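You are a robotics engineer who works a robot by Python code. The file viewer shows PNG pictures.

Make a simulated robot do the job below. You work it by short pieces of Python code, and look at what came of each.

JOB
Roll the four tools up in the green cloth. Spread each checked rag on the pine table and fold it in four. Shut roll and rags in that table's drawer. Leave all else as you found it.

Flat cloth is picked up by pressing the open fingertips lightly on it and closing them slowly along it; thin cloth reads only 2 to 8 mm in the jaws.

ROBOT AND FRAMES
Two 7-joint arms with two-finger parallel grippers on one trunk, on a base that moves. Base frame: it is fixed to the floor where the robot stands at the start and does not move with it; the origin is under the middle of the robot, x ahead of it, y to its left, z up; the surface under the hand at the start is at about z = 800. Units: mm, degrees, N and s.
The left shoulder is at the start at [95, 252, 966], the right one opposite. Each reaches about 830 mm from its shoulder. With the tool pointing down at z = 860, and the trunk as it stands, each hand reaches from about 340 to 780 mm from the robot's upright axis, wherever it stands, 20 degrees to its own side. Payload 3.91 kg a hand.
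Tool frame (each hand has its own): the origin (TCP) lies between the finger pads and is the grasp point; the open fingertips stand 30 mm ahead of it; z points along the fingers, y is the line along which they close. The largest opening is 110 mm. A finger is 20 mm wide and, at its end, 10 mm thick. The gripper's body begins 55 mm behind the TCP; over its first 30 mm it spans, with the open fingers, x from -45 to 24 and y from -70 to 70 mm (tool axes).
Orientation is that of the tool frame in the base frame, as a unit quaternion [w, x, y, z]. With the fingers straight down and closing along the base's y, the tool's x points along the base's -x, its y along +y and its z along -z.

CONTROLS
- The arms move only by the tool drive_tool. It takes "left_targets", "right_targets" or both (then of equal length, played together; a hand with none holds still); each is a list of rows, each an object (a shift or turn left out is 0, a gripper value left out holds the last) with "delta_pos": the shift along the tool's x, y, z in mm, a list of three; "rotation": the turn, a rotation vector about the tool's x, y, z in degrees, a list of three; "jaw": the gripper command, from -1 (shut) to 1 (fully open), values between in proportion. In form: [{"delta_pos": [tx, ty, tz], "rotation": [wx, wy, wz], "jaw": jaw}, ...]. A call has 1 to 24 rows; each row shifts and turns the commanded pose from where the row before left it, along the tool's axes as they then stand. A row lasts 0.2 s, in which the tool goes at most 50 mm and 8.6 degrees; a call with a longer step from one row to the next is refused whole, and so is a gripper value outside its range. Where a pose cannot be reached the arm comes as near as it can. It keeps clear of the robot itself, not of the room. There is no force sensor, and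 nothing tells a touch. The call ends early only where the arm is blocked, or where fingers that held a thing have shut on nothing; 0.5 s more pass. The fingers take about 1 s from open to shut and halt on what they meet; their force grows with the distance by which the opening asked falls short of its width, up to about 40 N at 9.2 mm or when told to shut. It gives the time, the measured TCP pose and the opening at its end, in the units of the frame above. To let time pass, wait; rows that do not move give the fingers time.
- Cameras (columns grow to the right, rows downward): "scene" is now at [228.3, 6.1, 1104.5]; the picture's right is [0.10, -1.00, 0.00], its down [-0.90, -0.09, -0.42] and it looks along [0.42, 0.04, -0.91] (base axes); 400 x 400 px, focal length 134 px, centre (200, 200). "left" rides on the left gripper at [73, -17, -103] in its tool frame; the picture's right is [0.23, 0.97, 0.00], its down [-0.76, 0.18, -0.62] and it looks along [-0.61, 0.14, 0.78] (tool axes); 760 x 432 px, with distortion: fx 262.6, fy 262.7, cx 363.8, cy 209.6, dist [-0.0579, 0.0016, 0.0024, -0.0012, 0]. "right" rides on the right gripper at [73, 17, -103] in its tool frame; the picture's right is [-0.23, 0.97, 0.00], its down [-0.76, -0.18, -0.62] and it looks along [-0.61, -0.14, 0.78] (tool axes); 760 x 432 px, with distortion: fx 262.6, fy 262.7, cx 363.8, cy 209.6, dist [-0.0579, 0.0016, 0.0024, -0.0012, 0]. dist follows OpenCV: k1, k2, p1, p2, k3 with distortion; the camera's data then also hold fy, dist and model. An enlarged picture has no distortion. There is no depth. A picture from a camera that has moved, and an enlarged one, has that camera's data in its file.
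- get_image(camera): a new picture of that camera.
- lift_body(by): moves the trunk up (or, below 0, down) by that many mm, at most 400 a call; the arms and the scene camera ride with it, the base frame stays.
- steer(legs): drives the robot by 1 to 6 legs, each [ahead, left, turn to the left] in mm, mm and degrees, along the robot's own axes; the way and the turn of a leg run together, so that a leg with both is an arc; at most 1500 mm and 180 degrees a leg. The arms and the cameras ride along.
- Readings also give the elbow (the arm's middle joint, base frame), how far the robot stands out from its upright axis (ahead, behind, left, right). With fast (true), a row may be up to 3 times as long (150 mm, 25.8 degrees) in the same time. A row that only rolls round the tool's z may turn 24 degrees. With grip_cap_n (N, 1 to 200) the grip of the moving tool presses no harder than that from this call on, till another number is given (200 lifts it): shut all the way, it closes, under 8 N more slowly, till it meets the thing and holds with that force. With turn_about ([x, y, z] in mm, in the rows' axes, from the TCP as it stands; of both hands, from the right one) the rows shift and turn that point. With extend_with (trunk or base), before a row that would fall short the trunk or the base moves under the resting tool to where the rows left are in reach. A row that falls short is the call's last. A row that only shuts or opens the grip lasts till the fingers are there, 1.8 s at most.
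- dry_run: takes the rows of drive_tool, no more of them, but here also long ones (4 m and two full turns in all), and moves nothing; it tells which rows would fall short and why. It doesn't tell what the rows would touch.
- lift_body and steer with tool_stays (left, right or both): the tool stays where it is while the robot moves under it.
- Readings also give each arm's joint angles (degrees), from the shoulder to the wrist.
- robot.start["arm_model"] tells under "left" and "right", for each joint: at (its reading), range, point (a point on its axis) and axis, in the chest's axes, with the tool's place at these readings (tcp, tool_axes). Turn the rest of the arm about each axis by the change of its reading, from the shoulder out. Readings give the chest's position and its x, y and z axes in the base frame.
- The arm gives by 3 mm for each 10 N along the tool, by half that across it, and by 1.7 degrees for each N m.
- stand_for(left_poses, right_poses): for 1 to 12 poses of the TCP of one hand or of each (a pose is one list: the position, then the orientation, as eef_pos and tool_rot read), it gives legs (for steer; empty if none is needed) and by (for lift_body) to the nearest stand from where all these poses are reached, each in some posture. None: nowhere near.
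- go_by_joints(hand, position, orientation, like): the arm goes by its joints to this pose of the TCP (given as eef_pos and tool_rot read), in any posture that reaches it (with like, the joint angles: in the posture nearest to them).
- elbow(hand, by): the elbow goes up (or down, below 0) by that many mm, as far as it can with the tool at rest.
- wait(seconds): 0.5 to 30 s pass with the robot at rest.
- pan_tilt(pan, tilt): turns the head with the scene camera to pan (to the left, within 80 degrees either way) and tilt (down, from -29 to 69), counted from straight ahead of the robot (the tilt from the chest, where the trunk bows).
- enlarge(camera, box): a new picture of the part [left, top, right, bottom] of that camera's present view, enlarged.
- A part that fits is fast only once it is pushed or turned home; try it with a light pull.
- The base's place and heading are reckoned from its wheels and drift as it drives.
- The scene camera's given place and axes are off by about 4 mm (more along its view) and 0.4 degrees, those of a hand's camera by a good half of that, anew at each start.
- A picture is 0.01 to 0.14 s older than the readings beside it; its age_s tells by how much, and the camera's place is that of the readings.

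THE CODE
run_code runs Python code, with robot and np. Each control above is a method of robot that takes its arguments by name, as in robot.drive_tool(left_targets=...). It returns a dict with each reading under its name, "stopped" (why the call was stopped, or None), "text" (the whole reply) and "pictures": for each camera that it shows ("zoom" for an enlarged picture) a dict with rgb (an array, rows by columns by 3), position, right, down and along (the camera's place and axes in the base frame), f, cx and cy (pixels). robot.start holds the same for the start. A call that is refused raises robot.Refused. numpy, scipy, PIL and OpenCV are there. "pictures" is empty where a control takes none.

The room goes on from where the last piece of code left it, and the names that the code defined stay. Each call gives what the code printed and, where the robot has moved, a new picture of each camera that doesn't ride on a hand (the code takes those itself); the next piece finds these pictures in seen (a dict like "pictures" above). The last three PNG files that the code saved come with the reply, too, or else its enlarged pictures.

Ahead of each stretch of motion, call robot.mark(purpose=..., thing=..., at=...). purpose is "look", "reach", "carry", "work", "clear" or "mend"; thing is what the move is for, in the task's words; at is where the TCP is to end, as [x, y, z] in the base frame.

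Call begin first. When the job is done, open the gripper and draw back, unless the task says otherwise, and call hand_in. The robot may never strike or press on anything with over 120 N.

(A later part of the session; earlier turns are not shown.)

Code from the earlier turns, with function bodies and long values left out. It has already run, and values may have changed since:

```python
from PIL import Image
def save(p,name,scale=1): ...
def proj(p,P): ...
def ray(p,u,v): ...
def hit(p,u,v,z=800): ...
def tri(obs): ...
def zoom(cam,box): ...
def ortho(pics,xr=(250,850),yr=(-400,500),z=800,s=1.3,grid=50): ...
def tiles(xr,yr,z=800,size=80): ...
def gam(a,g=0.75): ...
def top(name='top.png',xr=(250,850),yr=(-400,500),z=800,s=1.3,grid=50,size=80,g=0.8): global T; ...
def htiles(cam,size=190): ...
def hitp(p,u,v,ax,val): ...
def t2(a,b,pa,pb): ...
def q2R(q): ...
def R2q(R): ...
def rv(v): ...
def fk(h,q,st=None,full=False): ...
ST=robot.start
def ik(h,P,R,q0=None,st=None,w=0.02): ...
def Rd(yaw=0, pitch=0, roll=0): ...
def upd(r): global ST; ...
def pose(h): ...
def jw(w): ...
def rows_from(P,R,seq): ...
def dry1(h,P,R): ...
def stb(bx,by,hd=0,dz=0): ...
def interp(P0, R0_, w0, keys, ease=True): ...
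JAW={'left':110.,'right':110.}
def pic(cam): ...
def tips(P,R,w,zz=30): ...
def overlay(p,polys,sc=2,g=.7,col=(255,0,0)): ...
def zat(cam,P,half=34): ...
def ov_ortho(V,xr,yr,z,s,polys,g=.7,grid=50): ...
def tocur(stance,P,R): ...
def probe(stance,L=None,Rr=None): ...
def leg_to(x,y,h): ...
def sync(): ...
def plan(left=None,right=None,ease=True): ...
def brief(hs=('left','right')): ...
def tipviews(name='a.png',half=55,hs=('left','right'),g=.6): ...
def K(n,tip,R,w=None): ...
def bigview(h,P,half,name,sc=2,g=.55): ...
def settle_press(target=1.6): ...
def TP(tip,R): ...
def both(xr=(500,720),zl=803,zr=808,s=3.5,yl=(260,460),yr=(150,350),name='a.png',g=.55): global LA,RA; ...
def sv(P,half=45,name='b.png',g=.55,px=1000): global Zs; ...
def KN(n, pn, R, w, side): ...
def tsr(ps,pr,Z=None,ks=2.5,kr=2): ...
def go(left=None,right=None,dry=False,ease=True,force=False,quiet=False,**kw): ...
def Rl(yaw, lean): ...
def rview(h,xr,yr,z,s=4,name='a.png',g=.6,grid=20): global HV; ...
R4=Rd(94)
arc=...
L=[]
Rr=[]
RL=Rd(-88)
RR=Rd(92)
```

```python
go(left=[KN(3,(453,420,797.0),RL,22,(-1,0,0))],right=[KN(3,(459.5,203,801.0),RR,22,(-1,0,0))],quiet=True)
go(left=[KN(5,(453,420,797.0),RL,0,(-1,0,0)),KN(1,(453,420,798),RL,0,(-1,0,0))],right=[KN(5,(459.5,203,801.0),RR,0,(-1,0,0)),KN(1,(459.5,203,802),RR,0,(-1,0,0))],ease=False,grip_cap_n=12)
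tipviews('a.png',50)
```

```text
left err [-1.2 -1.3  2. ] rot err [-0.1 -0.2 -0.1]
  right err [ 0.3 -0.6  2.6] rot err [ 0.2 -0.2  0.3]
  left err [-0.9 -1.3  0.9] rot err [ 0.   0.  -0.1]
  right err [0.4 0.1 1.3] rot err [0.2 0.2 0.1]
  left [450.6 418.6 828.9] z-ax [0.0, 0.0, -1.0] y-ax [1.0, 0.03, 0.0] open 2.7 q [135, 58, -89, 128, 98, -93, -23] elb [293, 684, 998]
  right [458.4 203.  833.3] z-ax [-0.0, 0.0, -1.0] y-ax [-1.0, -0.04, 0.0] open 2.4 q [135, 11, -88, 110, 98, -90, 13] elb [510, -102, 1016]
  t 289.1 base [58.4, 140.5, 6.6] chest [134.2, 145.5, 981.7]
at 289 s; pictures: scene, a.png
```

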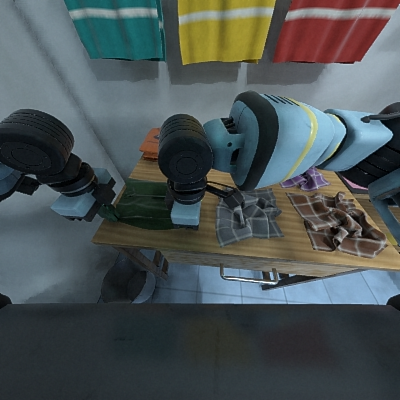

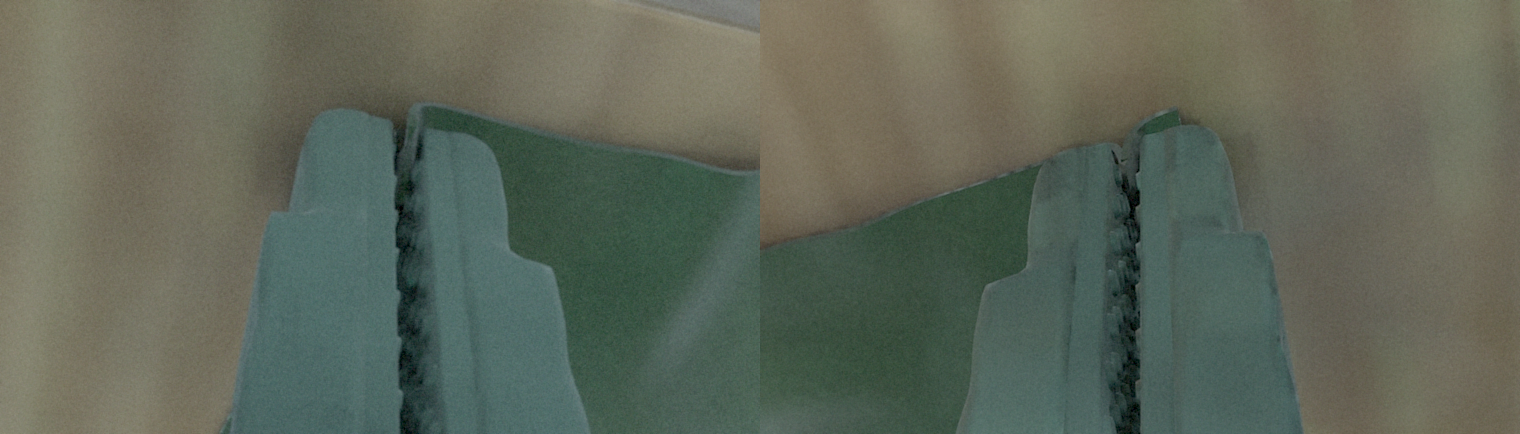

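```python
arc=[(1,(-113,17)),(1,(-101,45)),(1,(-68,77)),(1,(-23,89)),(1,(3,84)),(1,(30,67)),(1,(42,49)),(1,(45,29)),(1,(42,14)),(2,(34,3))]
L=[];Rr=[]
for i,(n,(dx,dz)) in enumerate(arc):
    s=min(1,(i+1)/6)
    L.append(K(n,(567+dx,420+6*s,799+dz),RL,0))
    Rr.append(K(n,(575+dx,203+5*s,803.6+dz),RR,0))
robot.mark(purpose='work',thing='green cloth, wind the long end round the tools',at=[601,426,832])
go(left=L,right=Rr,ease=False)
top('a.png',xr=(480,700),yr=(140,480),z=812,s=3.6,grid=20,size=50,g=.55)
tipviews('b.png',90)
```

```text
left err [-1.3 -0.3  0.7] rot err [ 0.   0.  -0.1]
  right err [0.1 0.8 1.6] rot err [-0.2 -0.   0.1]
  left [599.7 425.7 832.7] z-ax [0.0, 0.0, -1.0] y-ax [1.0, 0.03, 0.0] open 2.7 q [135, 42, -91, 94, 96, -94, -42] elb [366, 625, 1001]
  right [609.1 208.8 838.2] z-ax [0.0, -0.0, -1.0] y-ax [-1.0, -0.04, 0.0] open 2.4 q [134, 8, -89, 78, 96, -94, -15] elb [511, -82, 1005]
  t 291.8 base [58.4, 140.5, 6.6] chest [135.7, 145.8, 978.8]
at 292 s; pictures: scene, a.png, b.png
```

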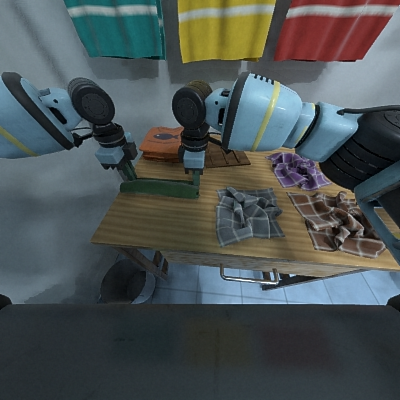

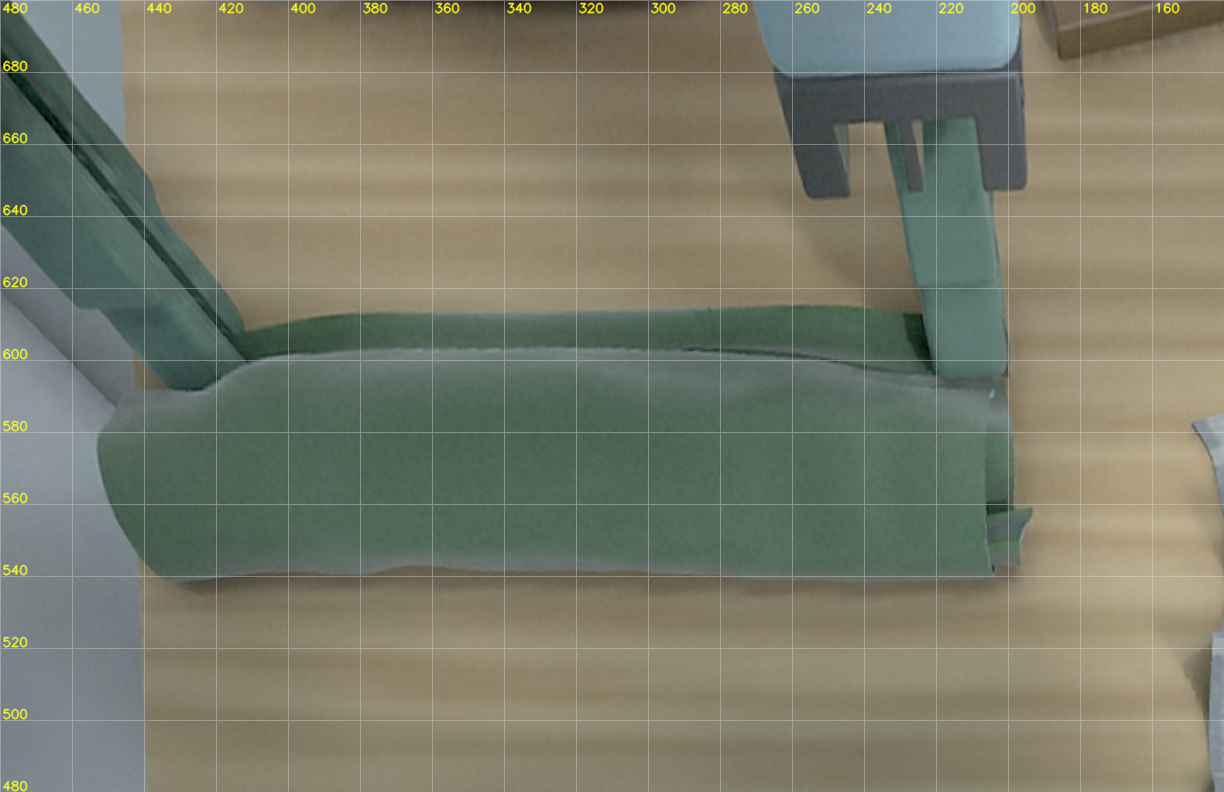

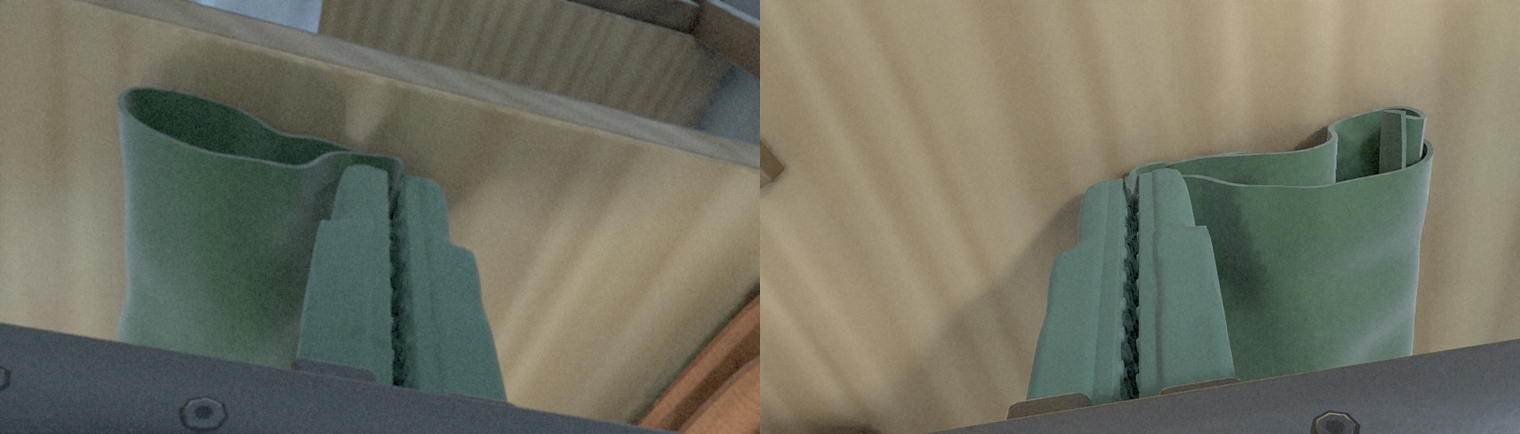

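```python
top('a.png',xr=(390,660),yr=(-70,200),z=805,s=4.4,grid=20,size=40,g=.7)
top('b.png',xr=(390,680),yr=(-330,-40),z=805,s=4,grid=20,size=40,g=.7)
top('c.png',xr=(590,890),yr=(-300,0),z=805,s=3.6,grid=20,size=30,g=.7)
```

```text
at 292 s; pictures: a.png, b.png, c.png
```

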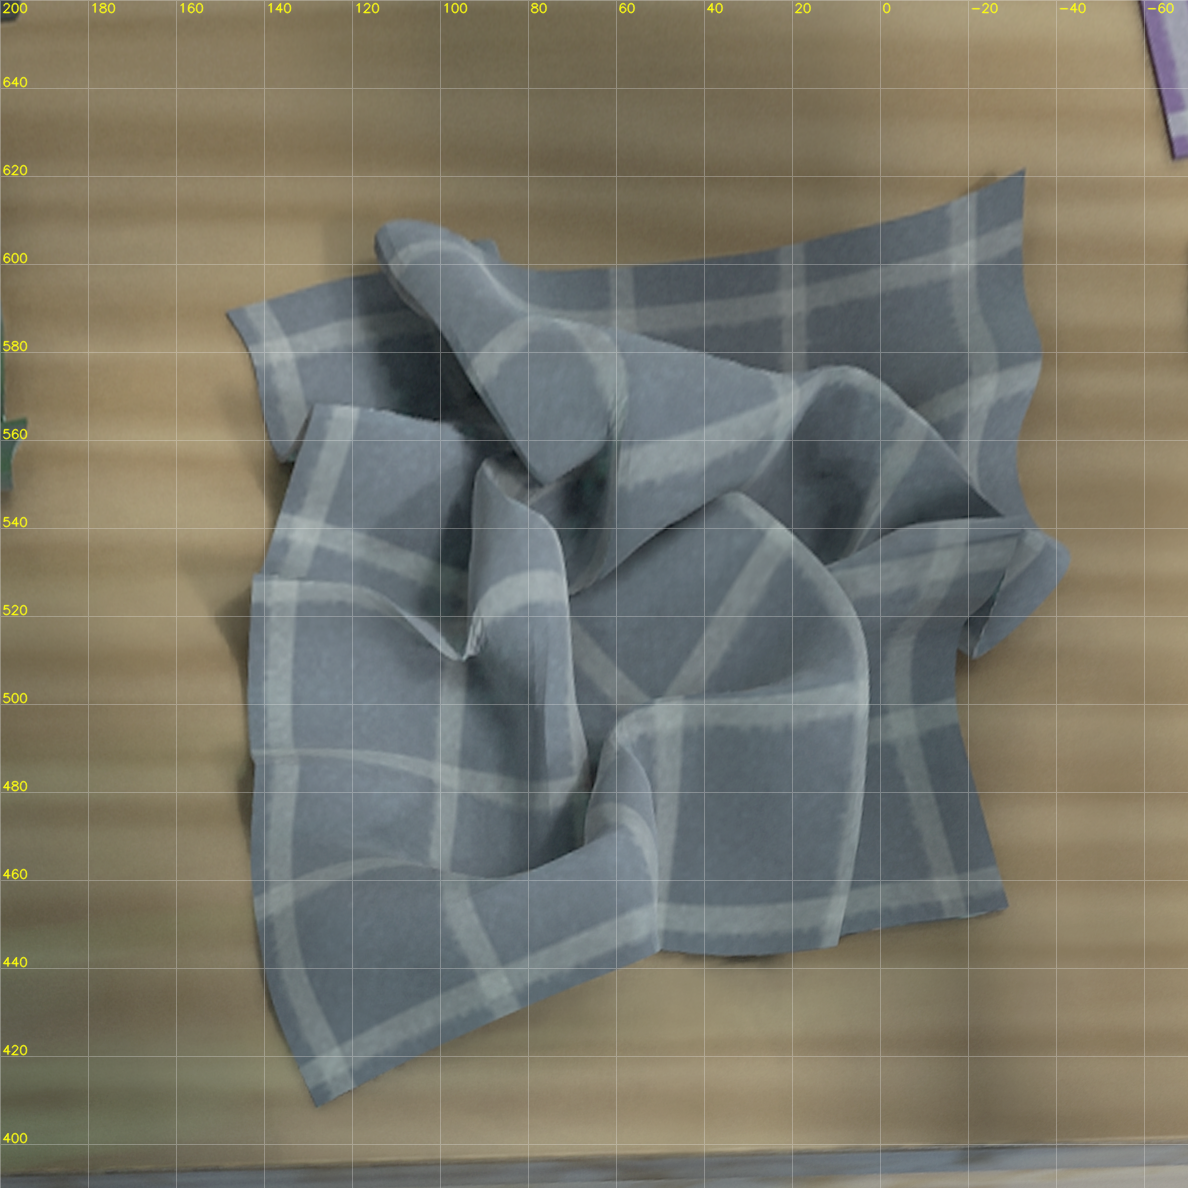

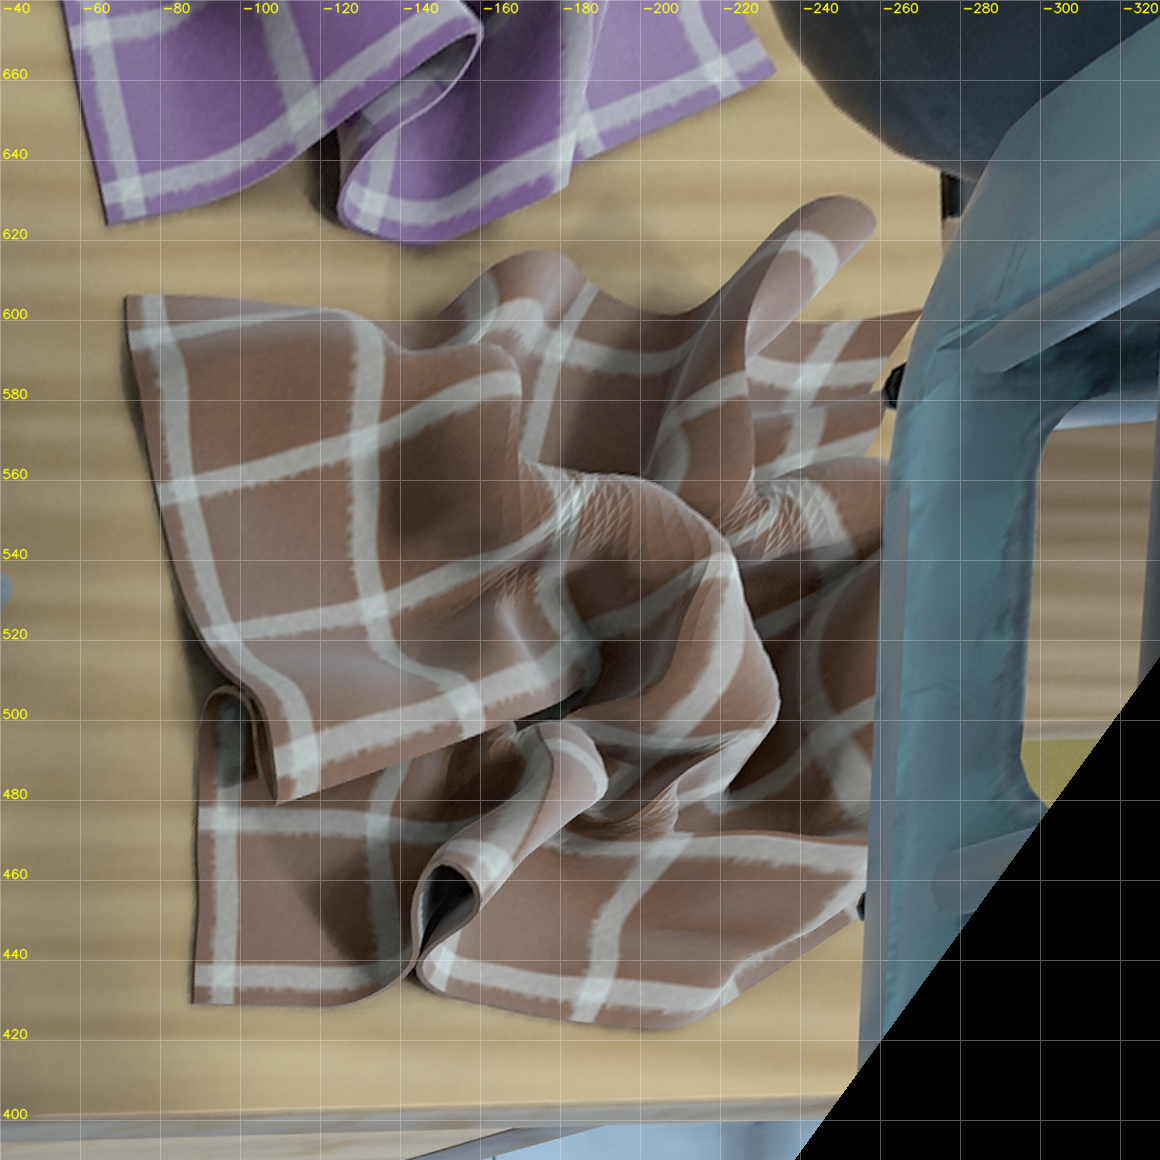

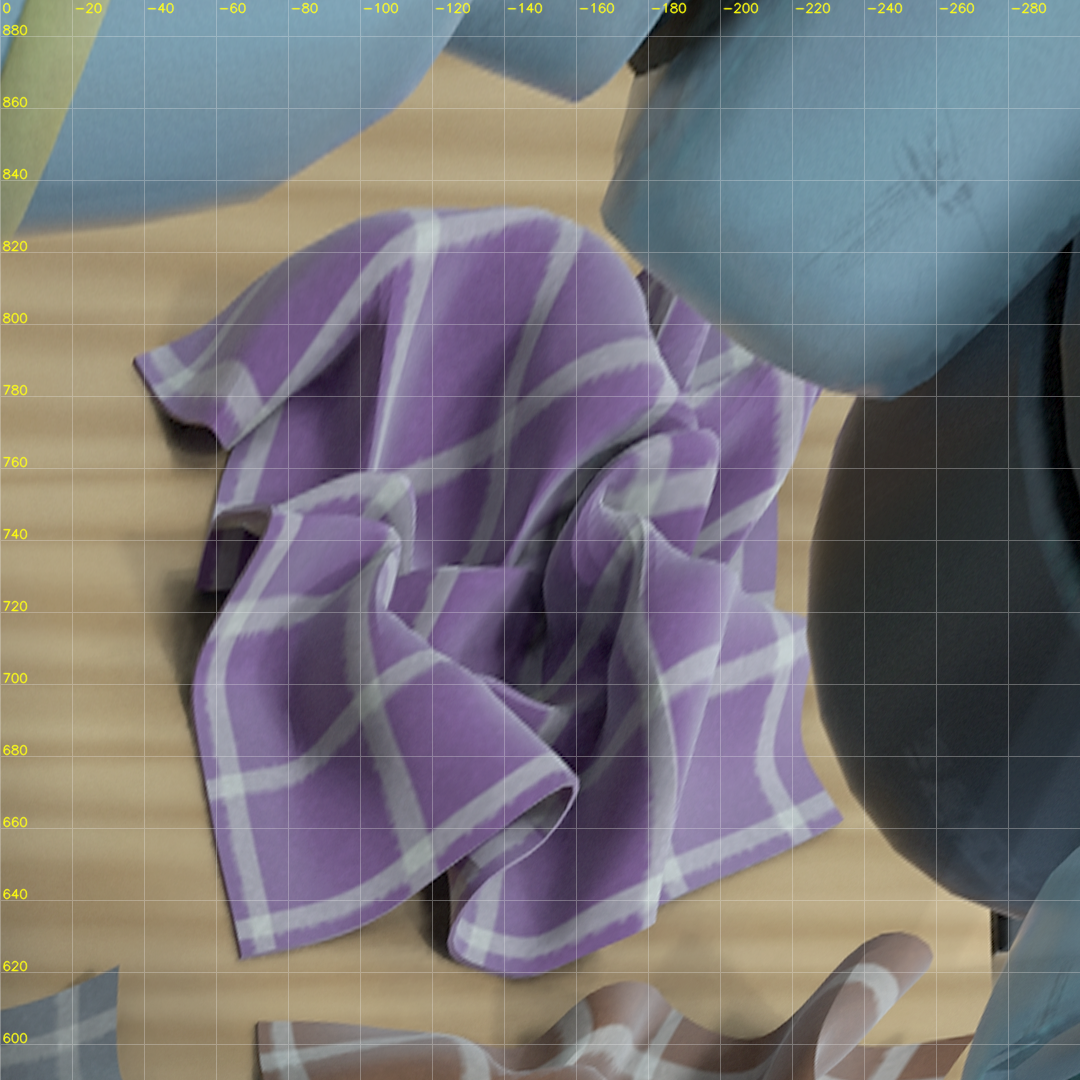

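```python
JAW['left']=2.7;JAW['right']=2.5
robot.mark(purpose='reach',thing='tool roll',at=[568,339,835])
go(left=[KN(2,(602,426,803),RL,18,(1,0,0)),K(2,(622,426,806),RL,20),K(2,(620,420,845),RL,40),K(4,(568,339,848),RL,82)],
   right=[KN(2,(610,208,807.5),RR,18,(1,0,0)),K(2,(630,208,810),RR,20),K(2,(630,200,850),RR,22),K(4,(625,20,875),RR,26)])
rview('left',(500,680),(280,480),812,s=5)
top('b.png',xr=(500,680),yr=(170,470),z=812,s=3.6,grid=20,size=50,g=.55)
P,R=pose('left')
print(robot.dry_run(left_targets=rows_from(P,R,[K(1,(568,339,803),RL)[1:],K(1,(560,345,850),RL)[1:],K(1,(550,360,850),Rd(-45))[1:],K(1,(540,375,830),Rd(1))[1:],K(1,(540,412,803),Rd(1))[1:]]))['text'])
```

```text
stretched 1.5 rows 15
  left err [-0.6 -0.5  0.6] rot err [ 0.2 -0.2  0.1]
  right err [ 0.4 -0.3  1.3] rot err [-0.2 -0.   0.1]
  left [567.4 338.5 878.6] z-ax [0.0, 0.0, -1.0] y-ax [1.0, 0.04, 0.0] open 81.6 q [140, 34, -88, 100, 101, -96, -28] elb [391, 588, 1029]
  right [625.4  19.7 906.3] z-ax [0.0, -0.0, -1.0] y-ax [-1.0, -0.04, 0.0] open 24.5 q [140, 36, -85, 94, 101, -102, -26] elb [477, -242, 1029]
  t 295.1 base [58.4, 140.5, 6.6] chest [135.4, 145.9, 977.5]
every row is in reach
at 295 s; pictures: scene, a.png, b.png
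```

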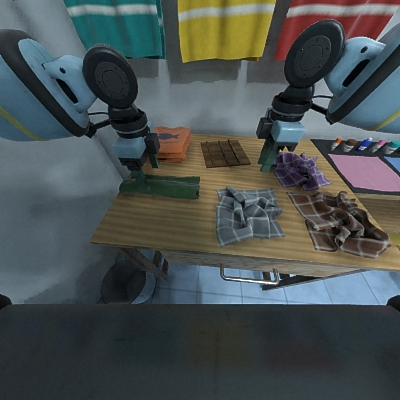

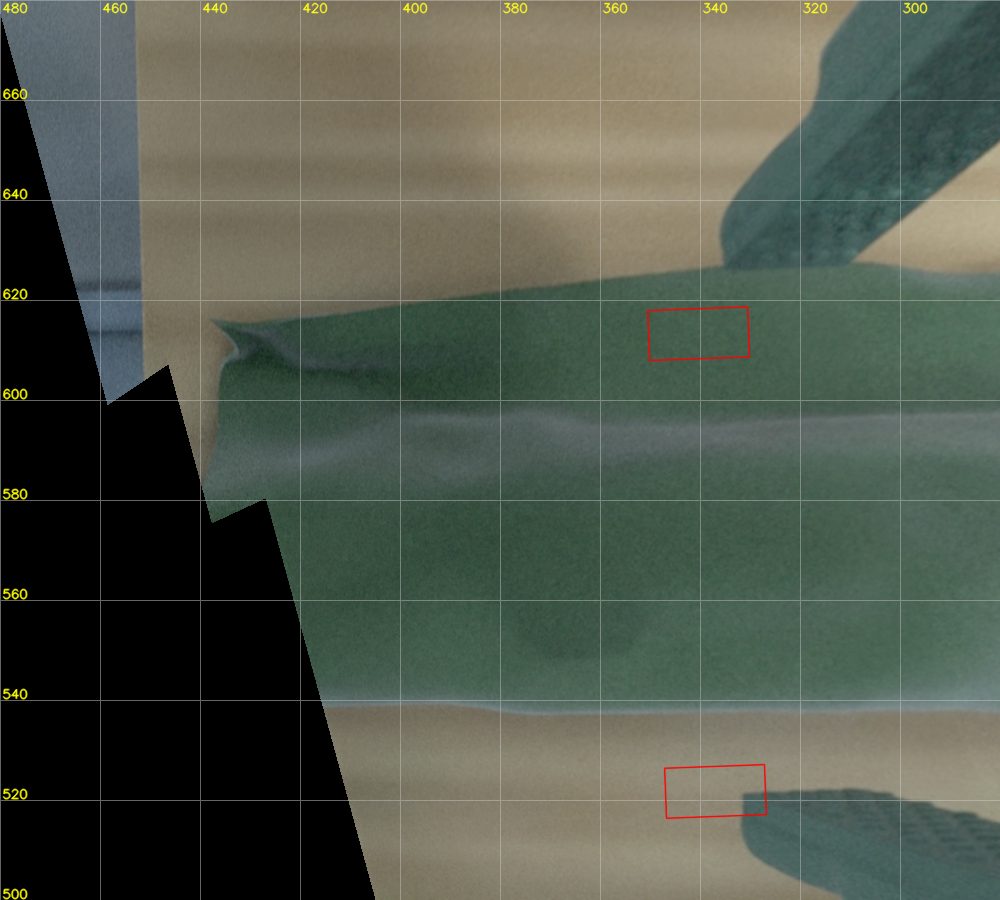

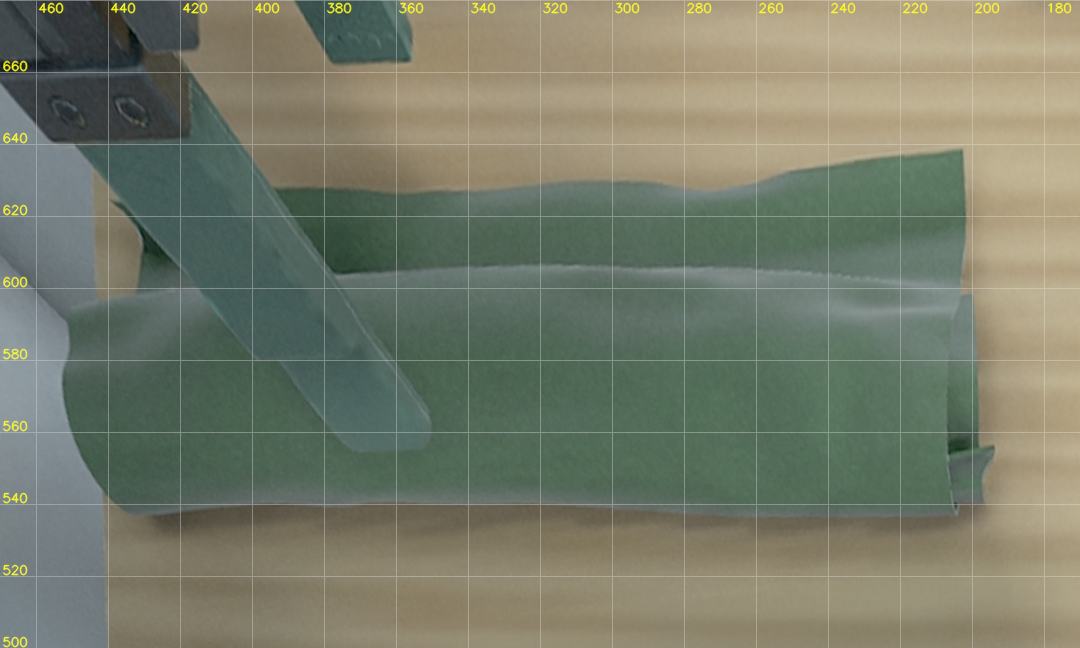

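```python
go(left=[K(2,(566,338,825),RL,72),K(3,(566,338,802),RL,68)],quiet=True)
go(left=[K(6,(568.5,338,802),RL,36)],ease=False,grip_cap_n=7)
rview('left',(500,680),(280,480),812,s=4)
top('b.png',xr=(500,680),yr=(170,470),z=812,s=3.6,grid=20,size=50,g=.55)
```

```text
left err [-1.1 -0.5  0.1] rot err [ 0.2 -0.1  0.1]
  left err [-1.1 -0.7  0.6] rot err [ 0.2 -0.1  0.2]
  left [567.4 337.3 832.6] z-ax [0.0, 0.0, -1.0] y-ax [1.0, 0.04, 0.0] open 41.5 q [136, 34, -91, 102, 97, -92, -27] elb [393, 591, 1008]
  t 299.8 base [58.4, 140.5, 6.6] chest [135.5, 145.8, 978.7]
at 301 s; pictures: scene, a.png, b.png
```

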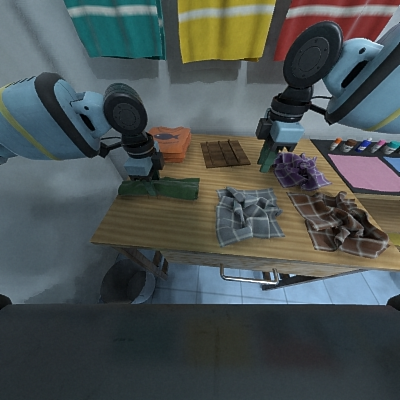

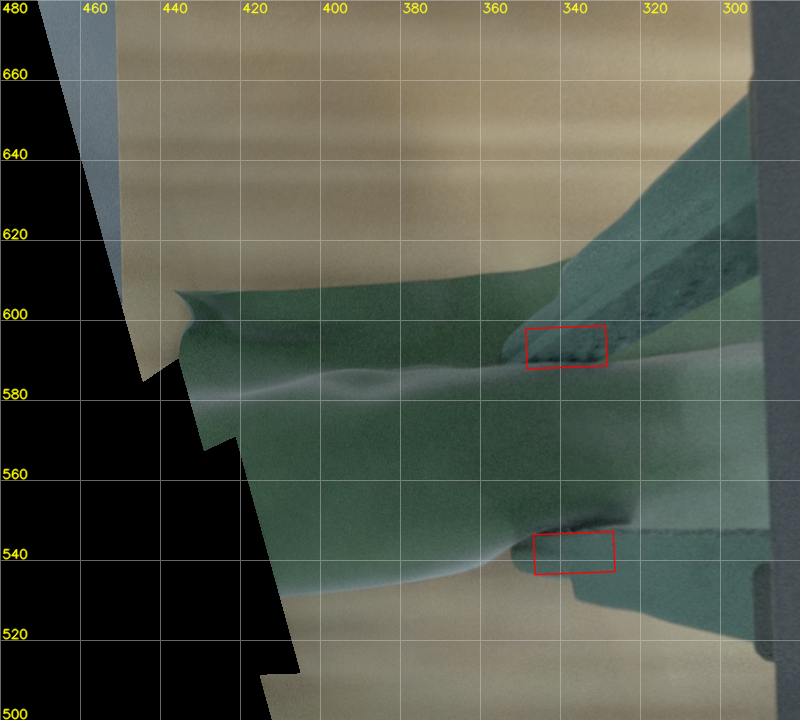

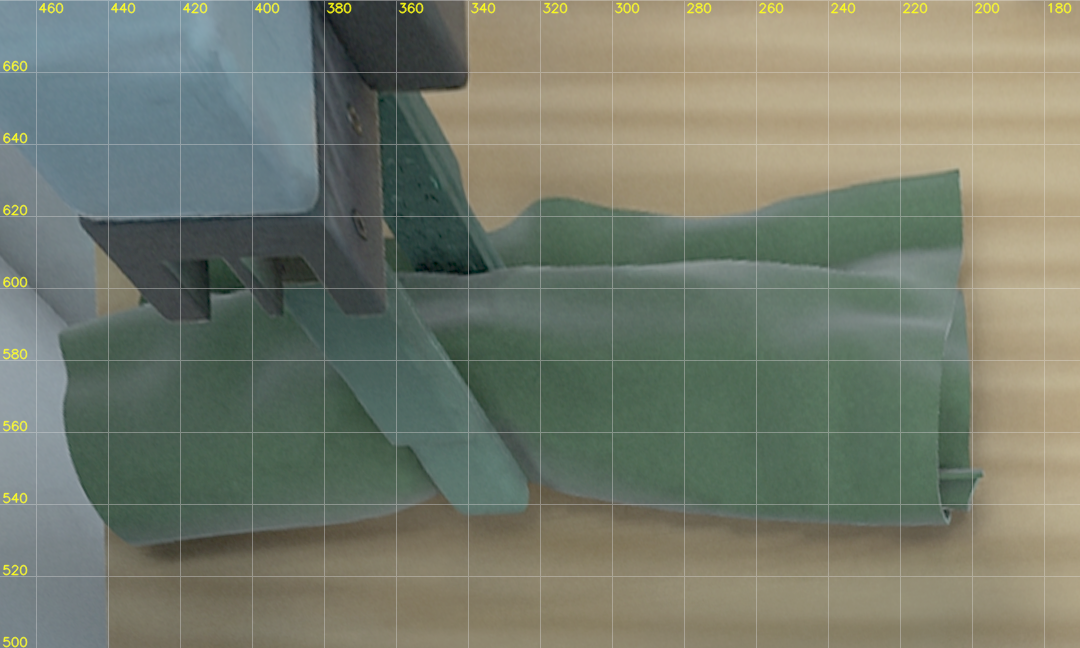

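```python
robot.mark(purpose='carry',thing='tool roll',at=[540,412,833])
go(left=[K(3,(567,338,838),RL),K(12,(541,366,846),Rd(1))])
sv((550,370,835),50,'a.png',px=1000)
Image.fromarray(gam(pic('left')['rgb'],.6)).resize((1330,756),Image.LANCZOS).save('b.png')
```

```text
left err [-0.4 -0.8  0.2] rot err [0.2 0.1 0.1]
  left [540.6 365.2 876.2] z-ax [-0.0, 0.0, -1.0] y-ax [-0.02, 1.0, 0.0] open 37.4 q [144, 40, -94, 107, 104, -93, 62] elb [364, 616, 1043]
  t 304.1 base [58.4, 140.5, 6.6] chest [135.4, 145.8, 978.7]
at 304 s; pictures: scene, a.png, b.png
```

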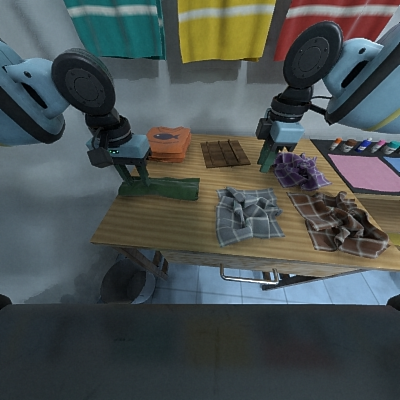

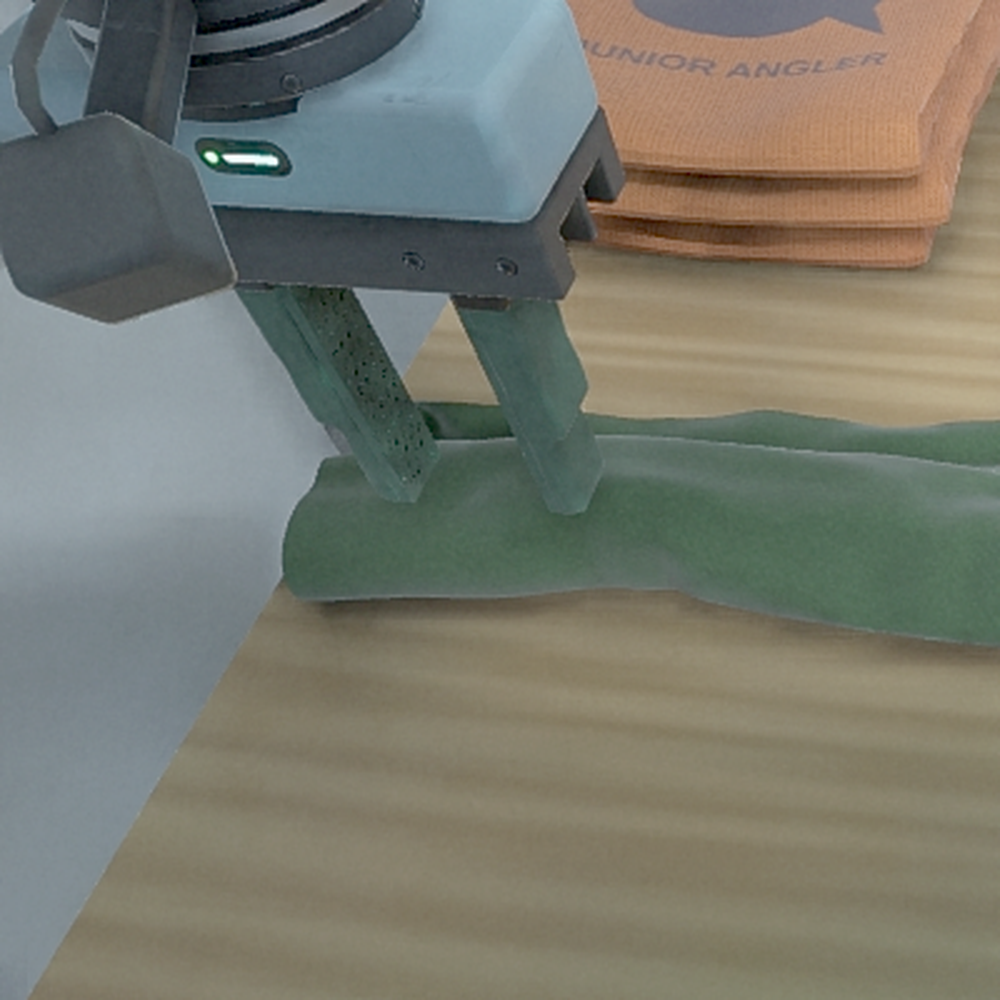

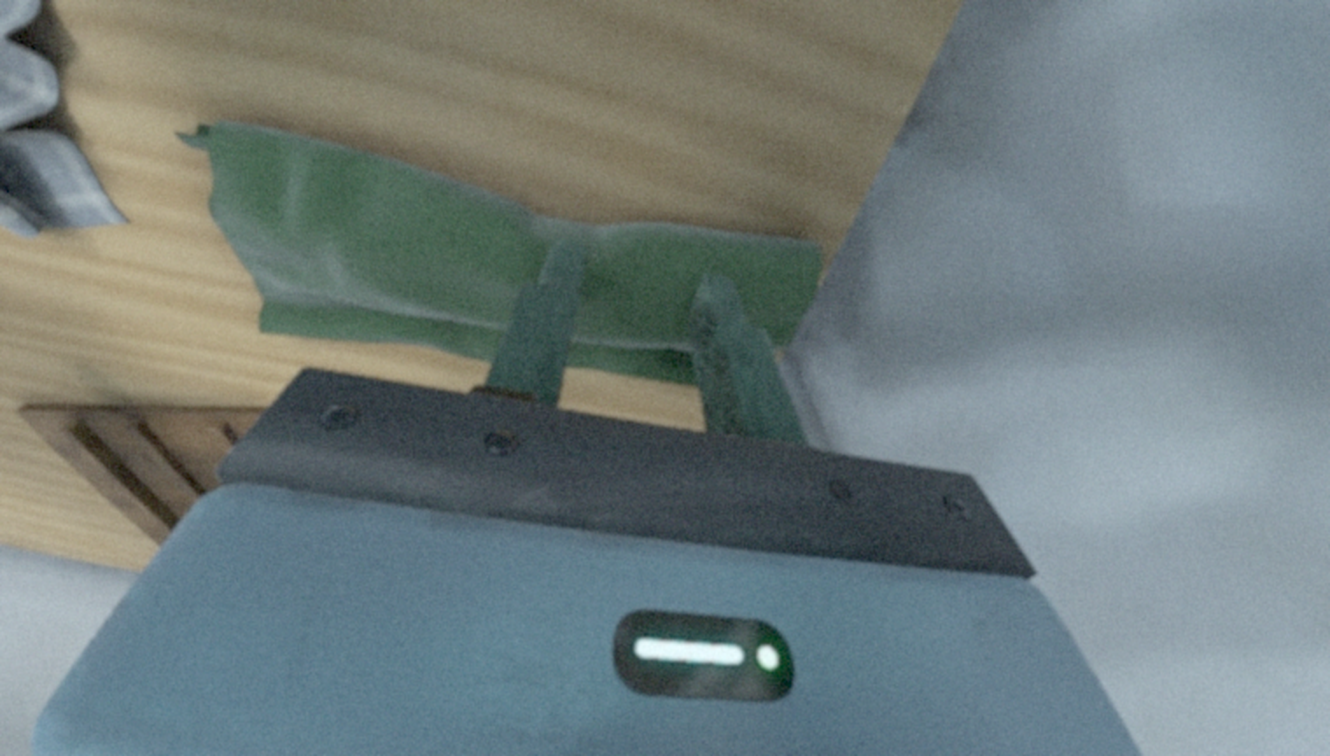

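```python
top('a.png',xr=(500,680),yr=(170,470),z=812,s=4,grid=20,size=40,g=.5)
z=bigview('right',(575,215,812),30,'b.png',sc=1.7,g=.45)
rview('left',(500,680),(170,470),812,s=4,name='c.png',g=.5)
```

```text
at 304 s; pictures: a.png, b.png, c.png
```

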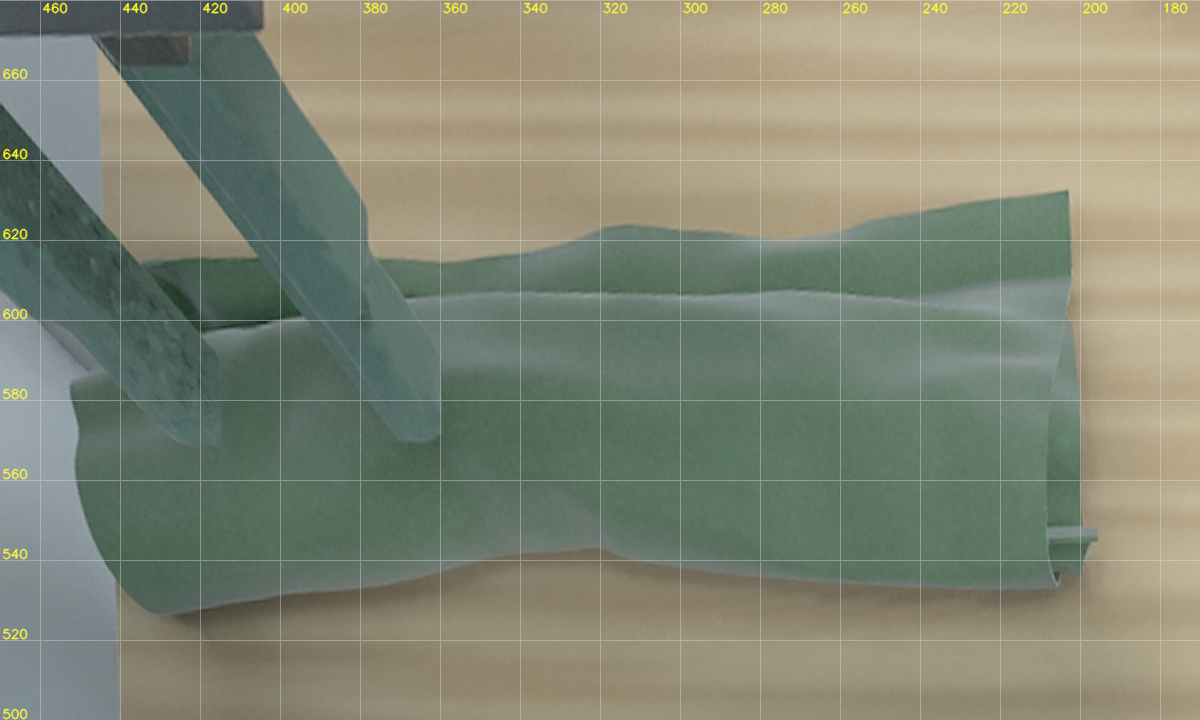

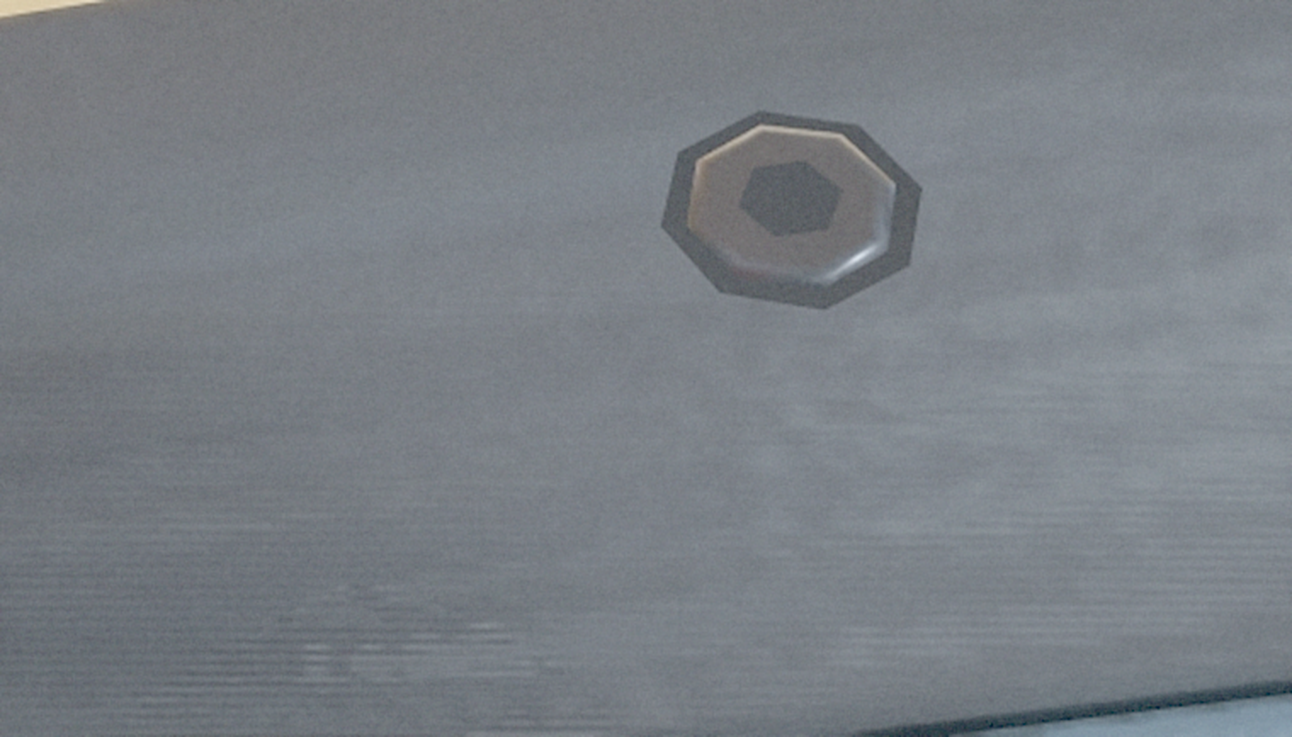

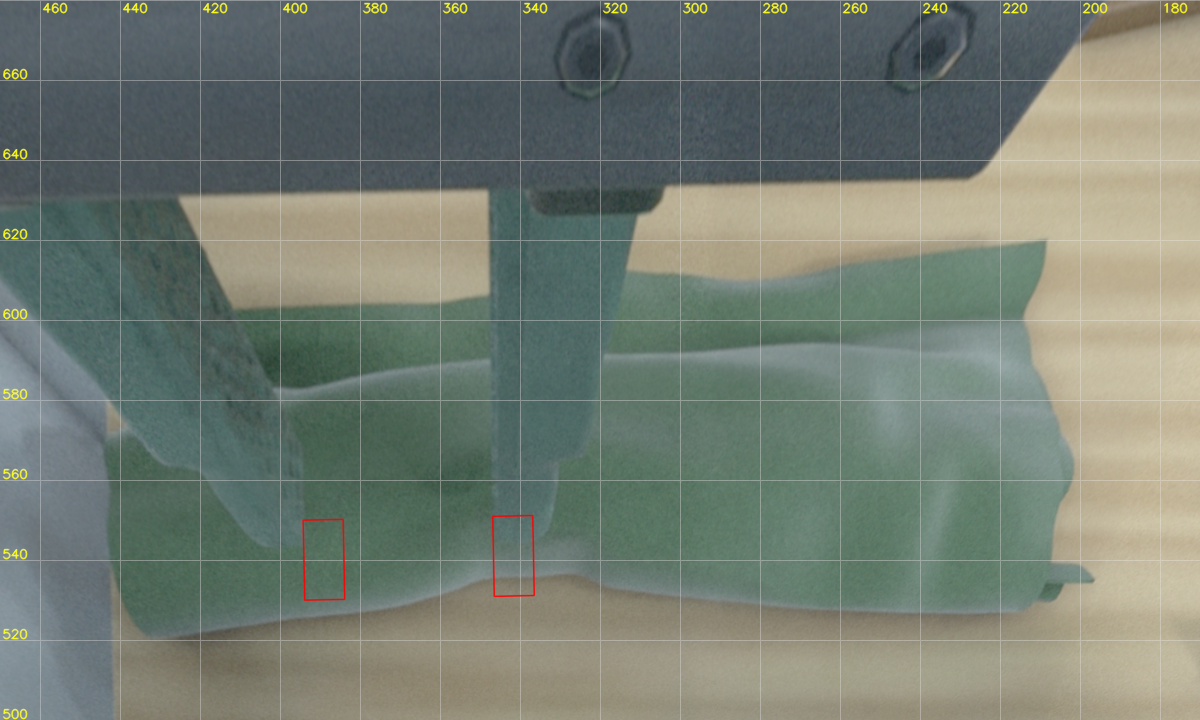

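```python
robot.mark(purpose='mend',thing='tool roll, grip again lower',at=[564,343,830])
RL3=Rd(-86)
go(left=[K(12,(563,342,838),RL3,72)])
rview('left',(500,660),(290,470),810,s=5.5,g=.5)
```

```text
left err [-1.2 -0.5  0.6] rot err [-0.2 -0.2  0.2]
  left [561.8 341.5 868.6] z-ax [0.0, -0.0, -1.0] y-ax [1.0, 0.07, 0.0] open 72.4 q [139, 35, -89, 102, 100, -95, -25] elb [387, 594, 1025]
  t 307.0 base [58.4, 140.5, 6.6] chest [135.2, 145.9, 979.4]
at 307 s; pictures: scene, a.png
```

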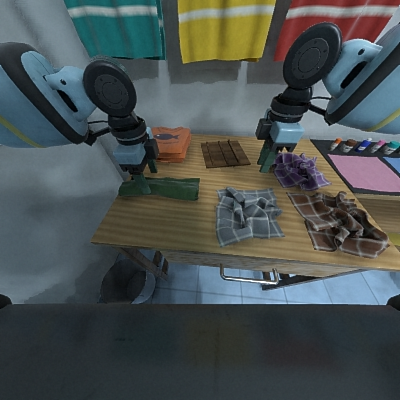

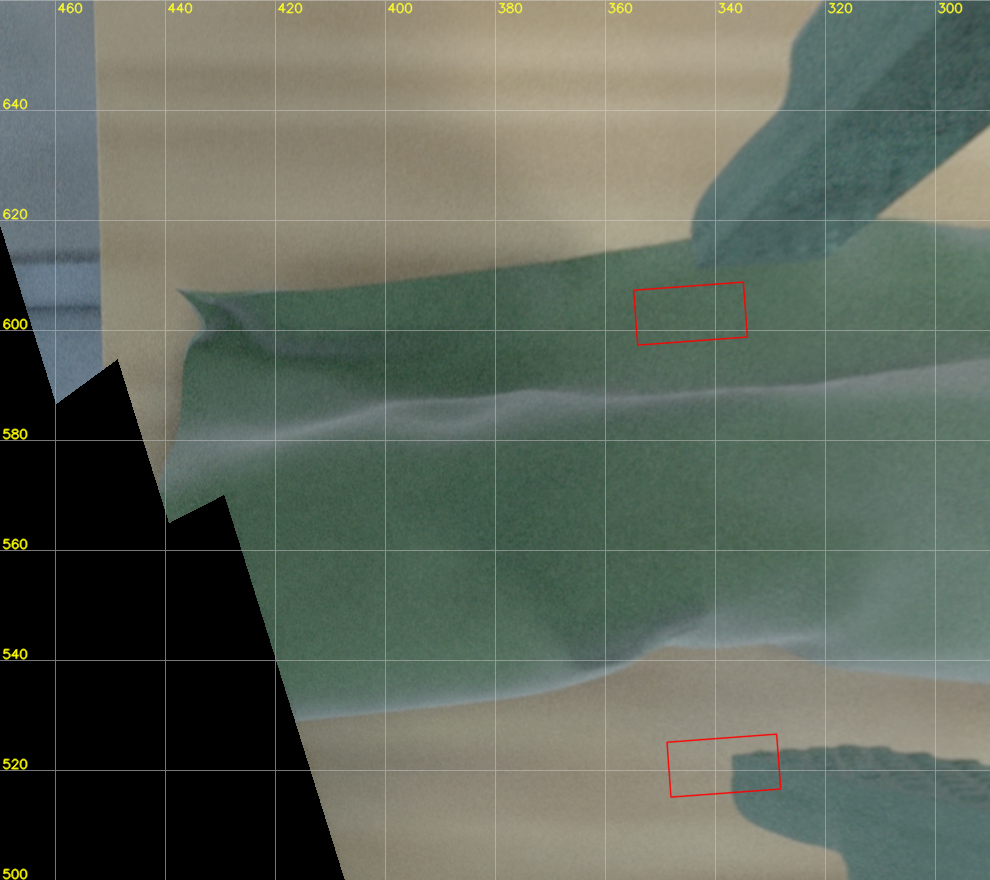

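```python
RL3=Rd(-85)
go(left=[K(4,(567,341.5,798.6),RL3,60)],quiet=True)
go(left=[K(4,(567,341.5,798.4),RL3,44),K(1,(567,341.5,798.4),RL3,0)],ease=False,grip_cap_n=9,quiet=True)
print(ST['left_opening'])
top('b.png',xr=(500,680),yr=(170,470),z=812,s=3.6,grid=20,size=50,g=.5)
rview('left',(500,660),(290,470),810,s=4,g=.5)
```

```text
left err [-1.5 -0.6  0.4] rot err [-0.2 -0.  -0.1]
  left err [-1.5 -0.9  1. ] rot err [-0.1 -0.2  0.4]
40.5
at 314 s; pictures: scene, b.png, a.png
```

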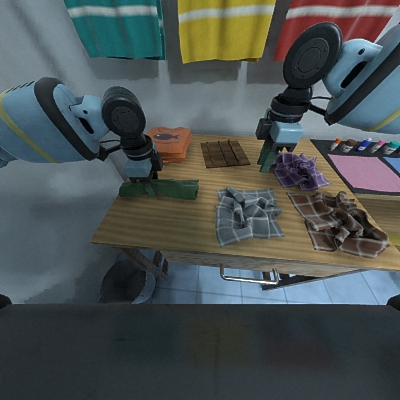

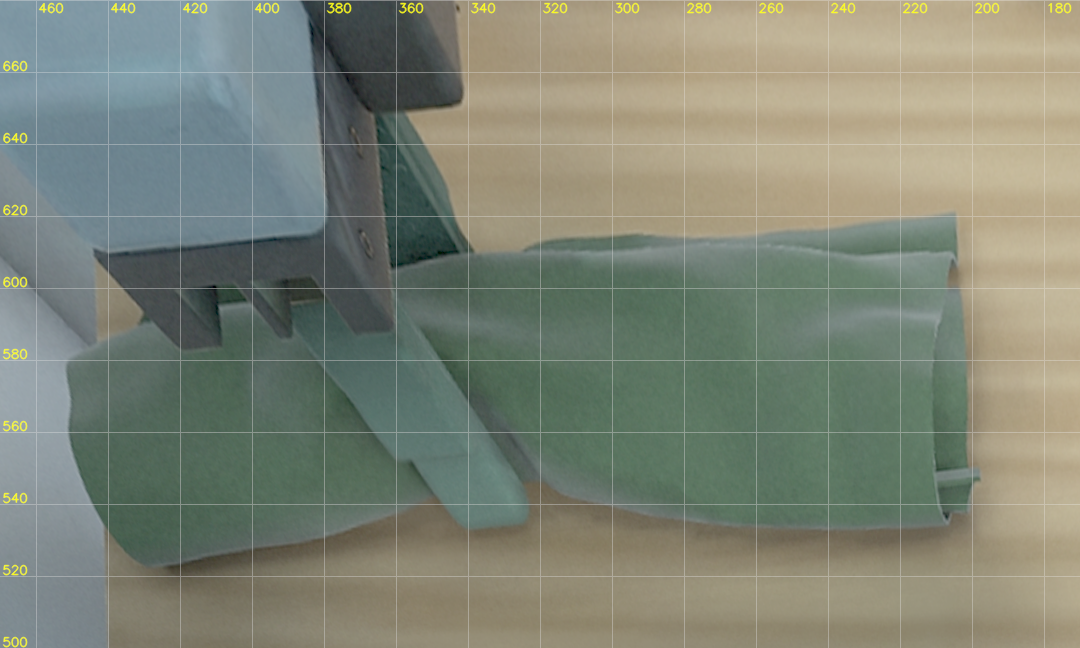

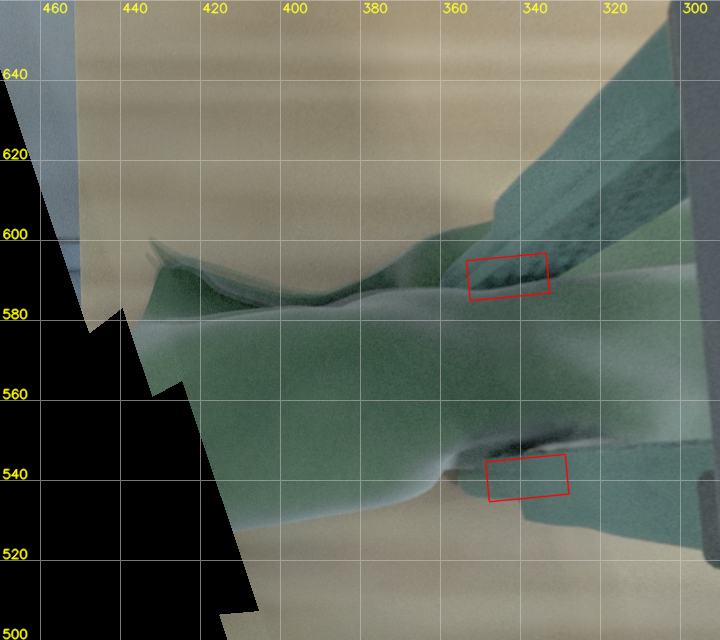

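```python
r=robot.get_image(camera='left'); print([k for k in r], r['text'][:300])
upd(r); print(ST['left_opening'],ST['t'])
top('b.png',xr=(500,680),yr=(170,470),z=812,s=3.6,grid=20,size=50,g=.5)
rview('left',(500,660),(290,470),810,s=4,g=.5)
```

```text
['stopped', 'text', 'taken', 'pictures'] taken
40.5 310.0
at 322 s; pictures: b.png, a.png
```

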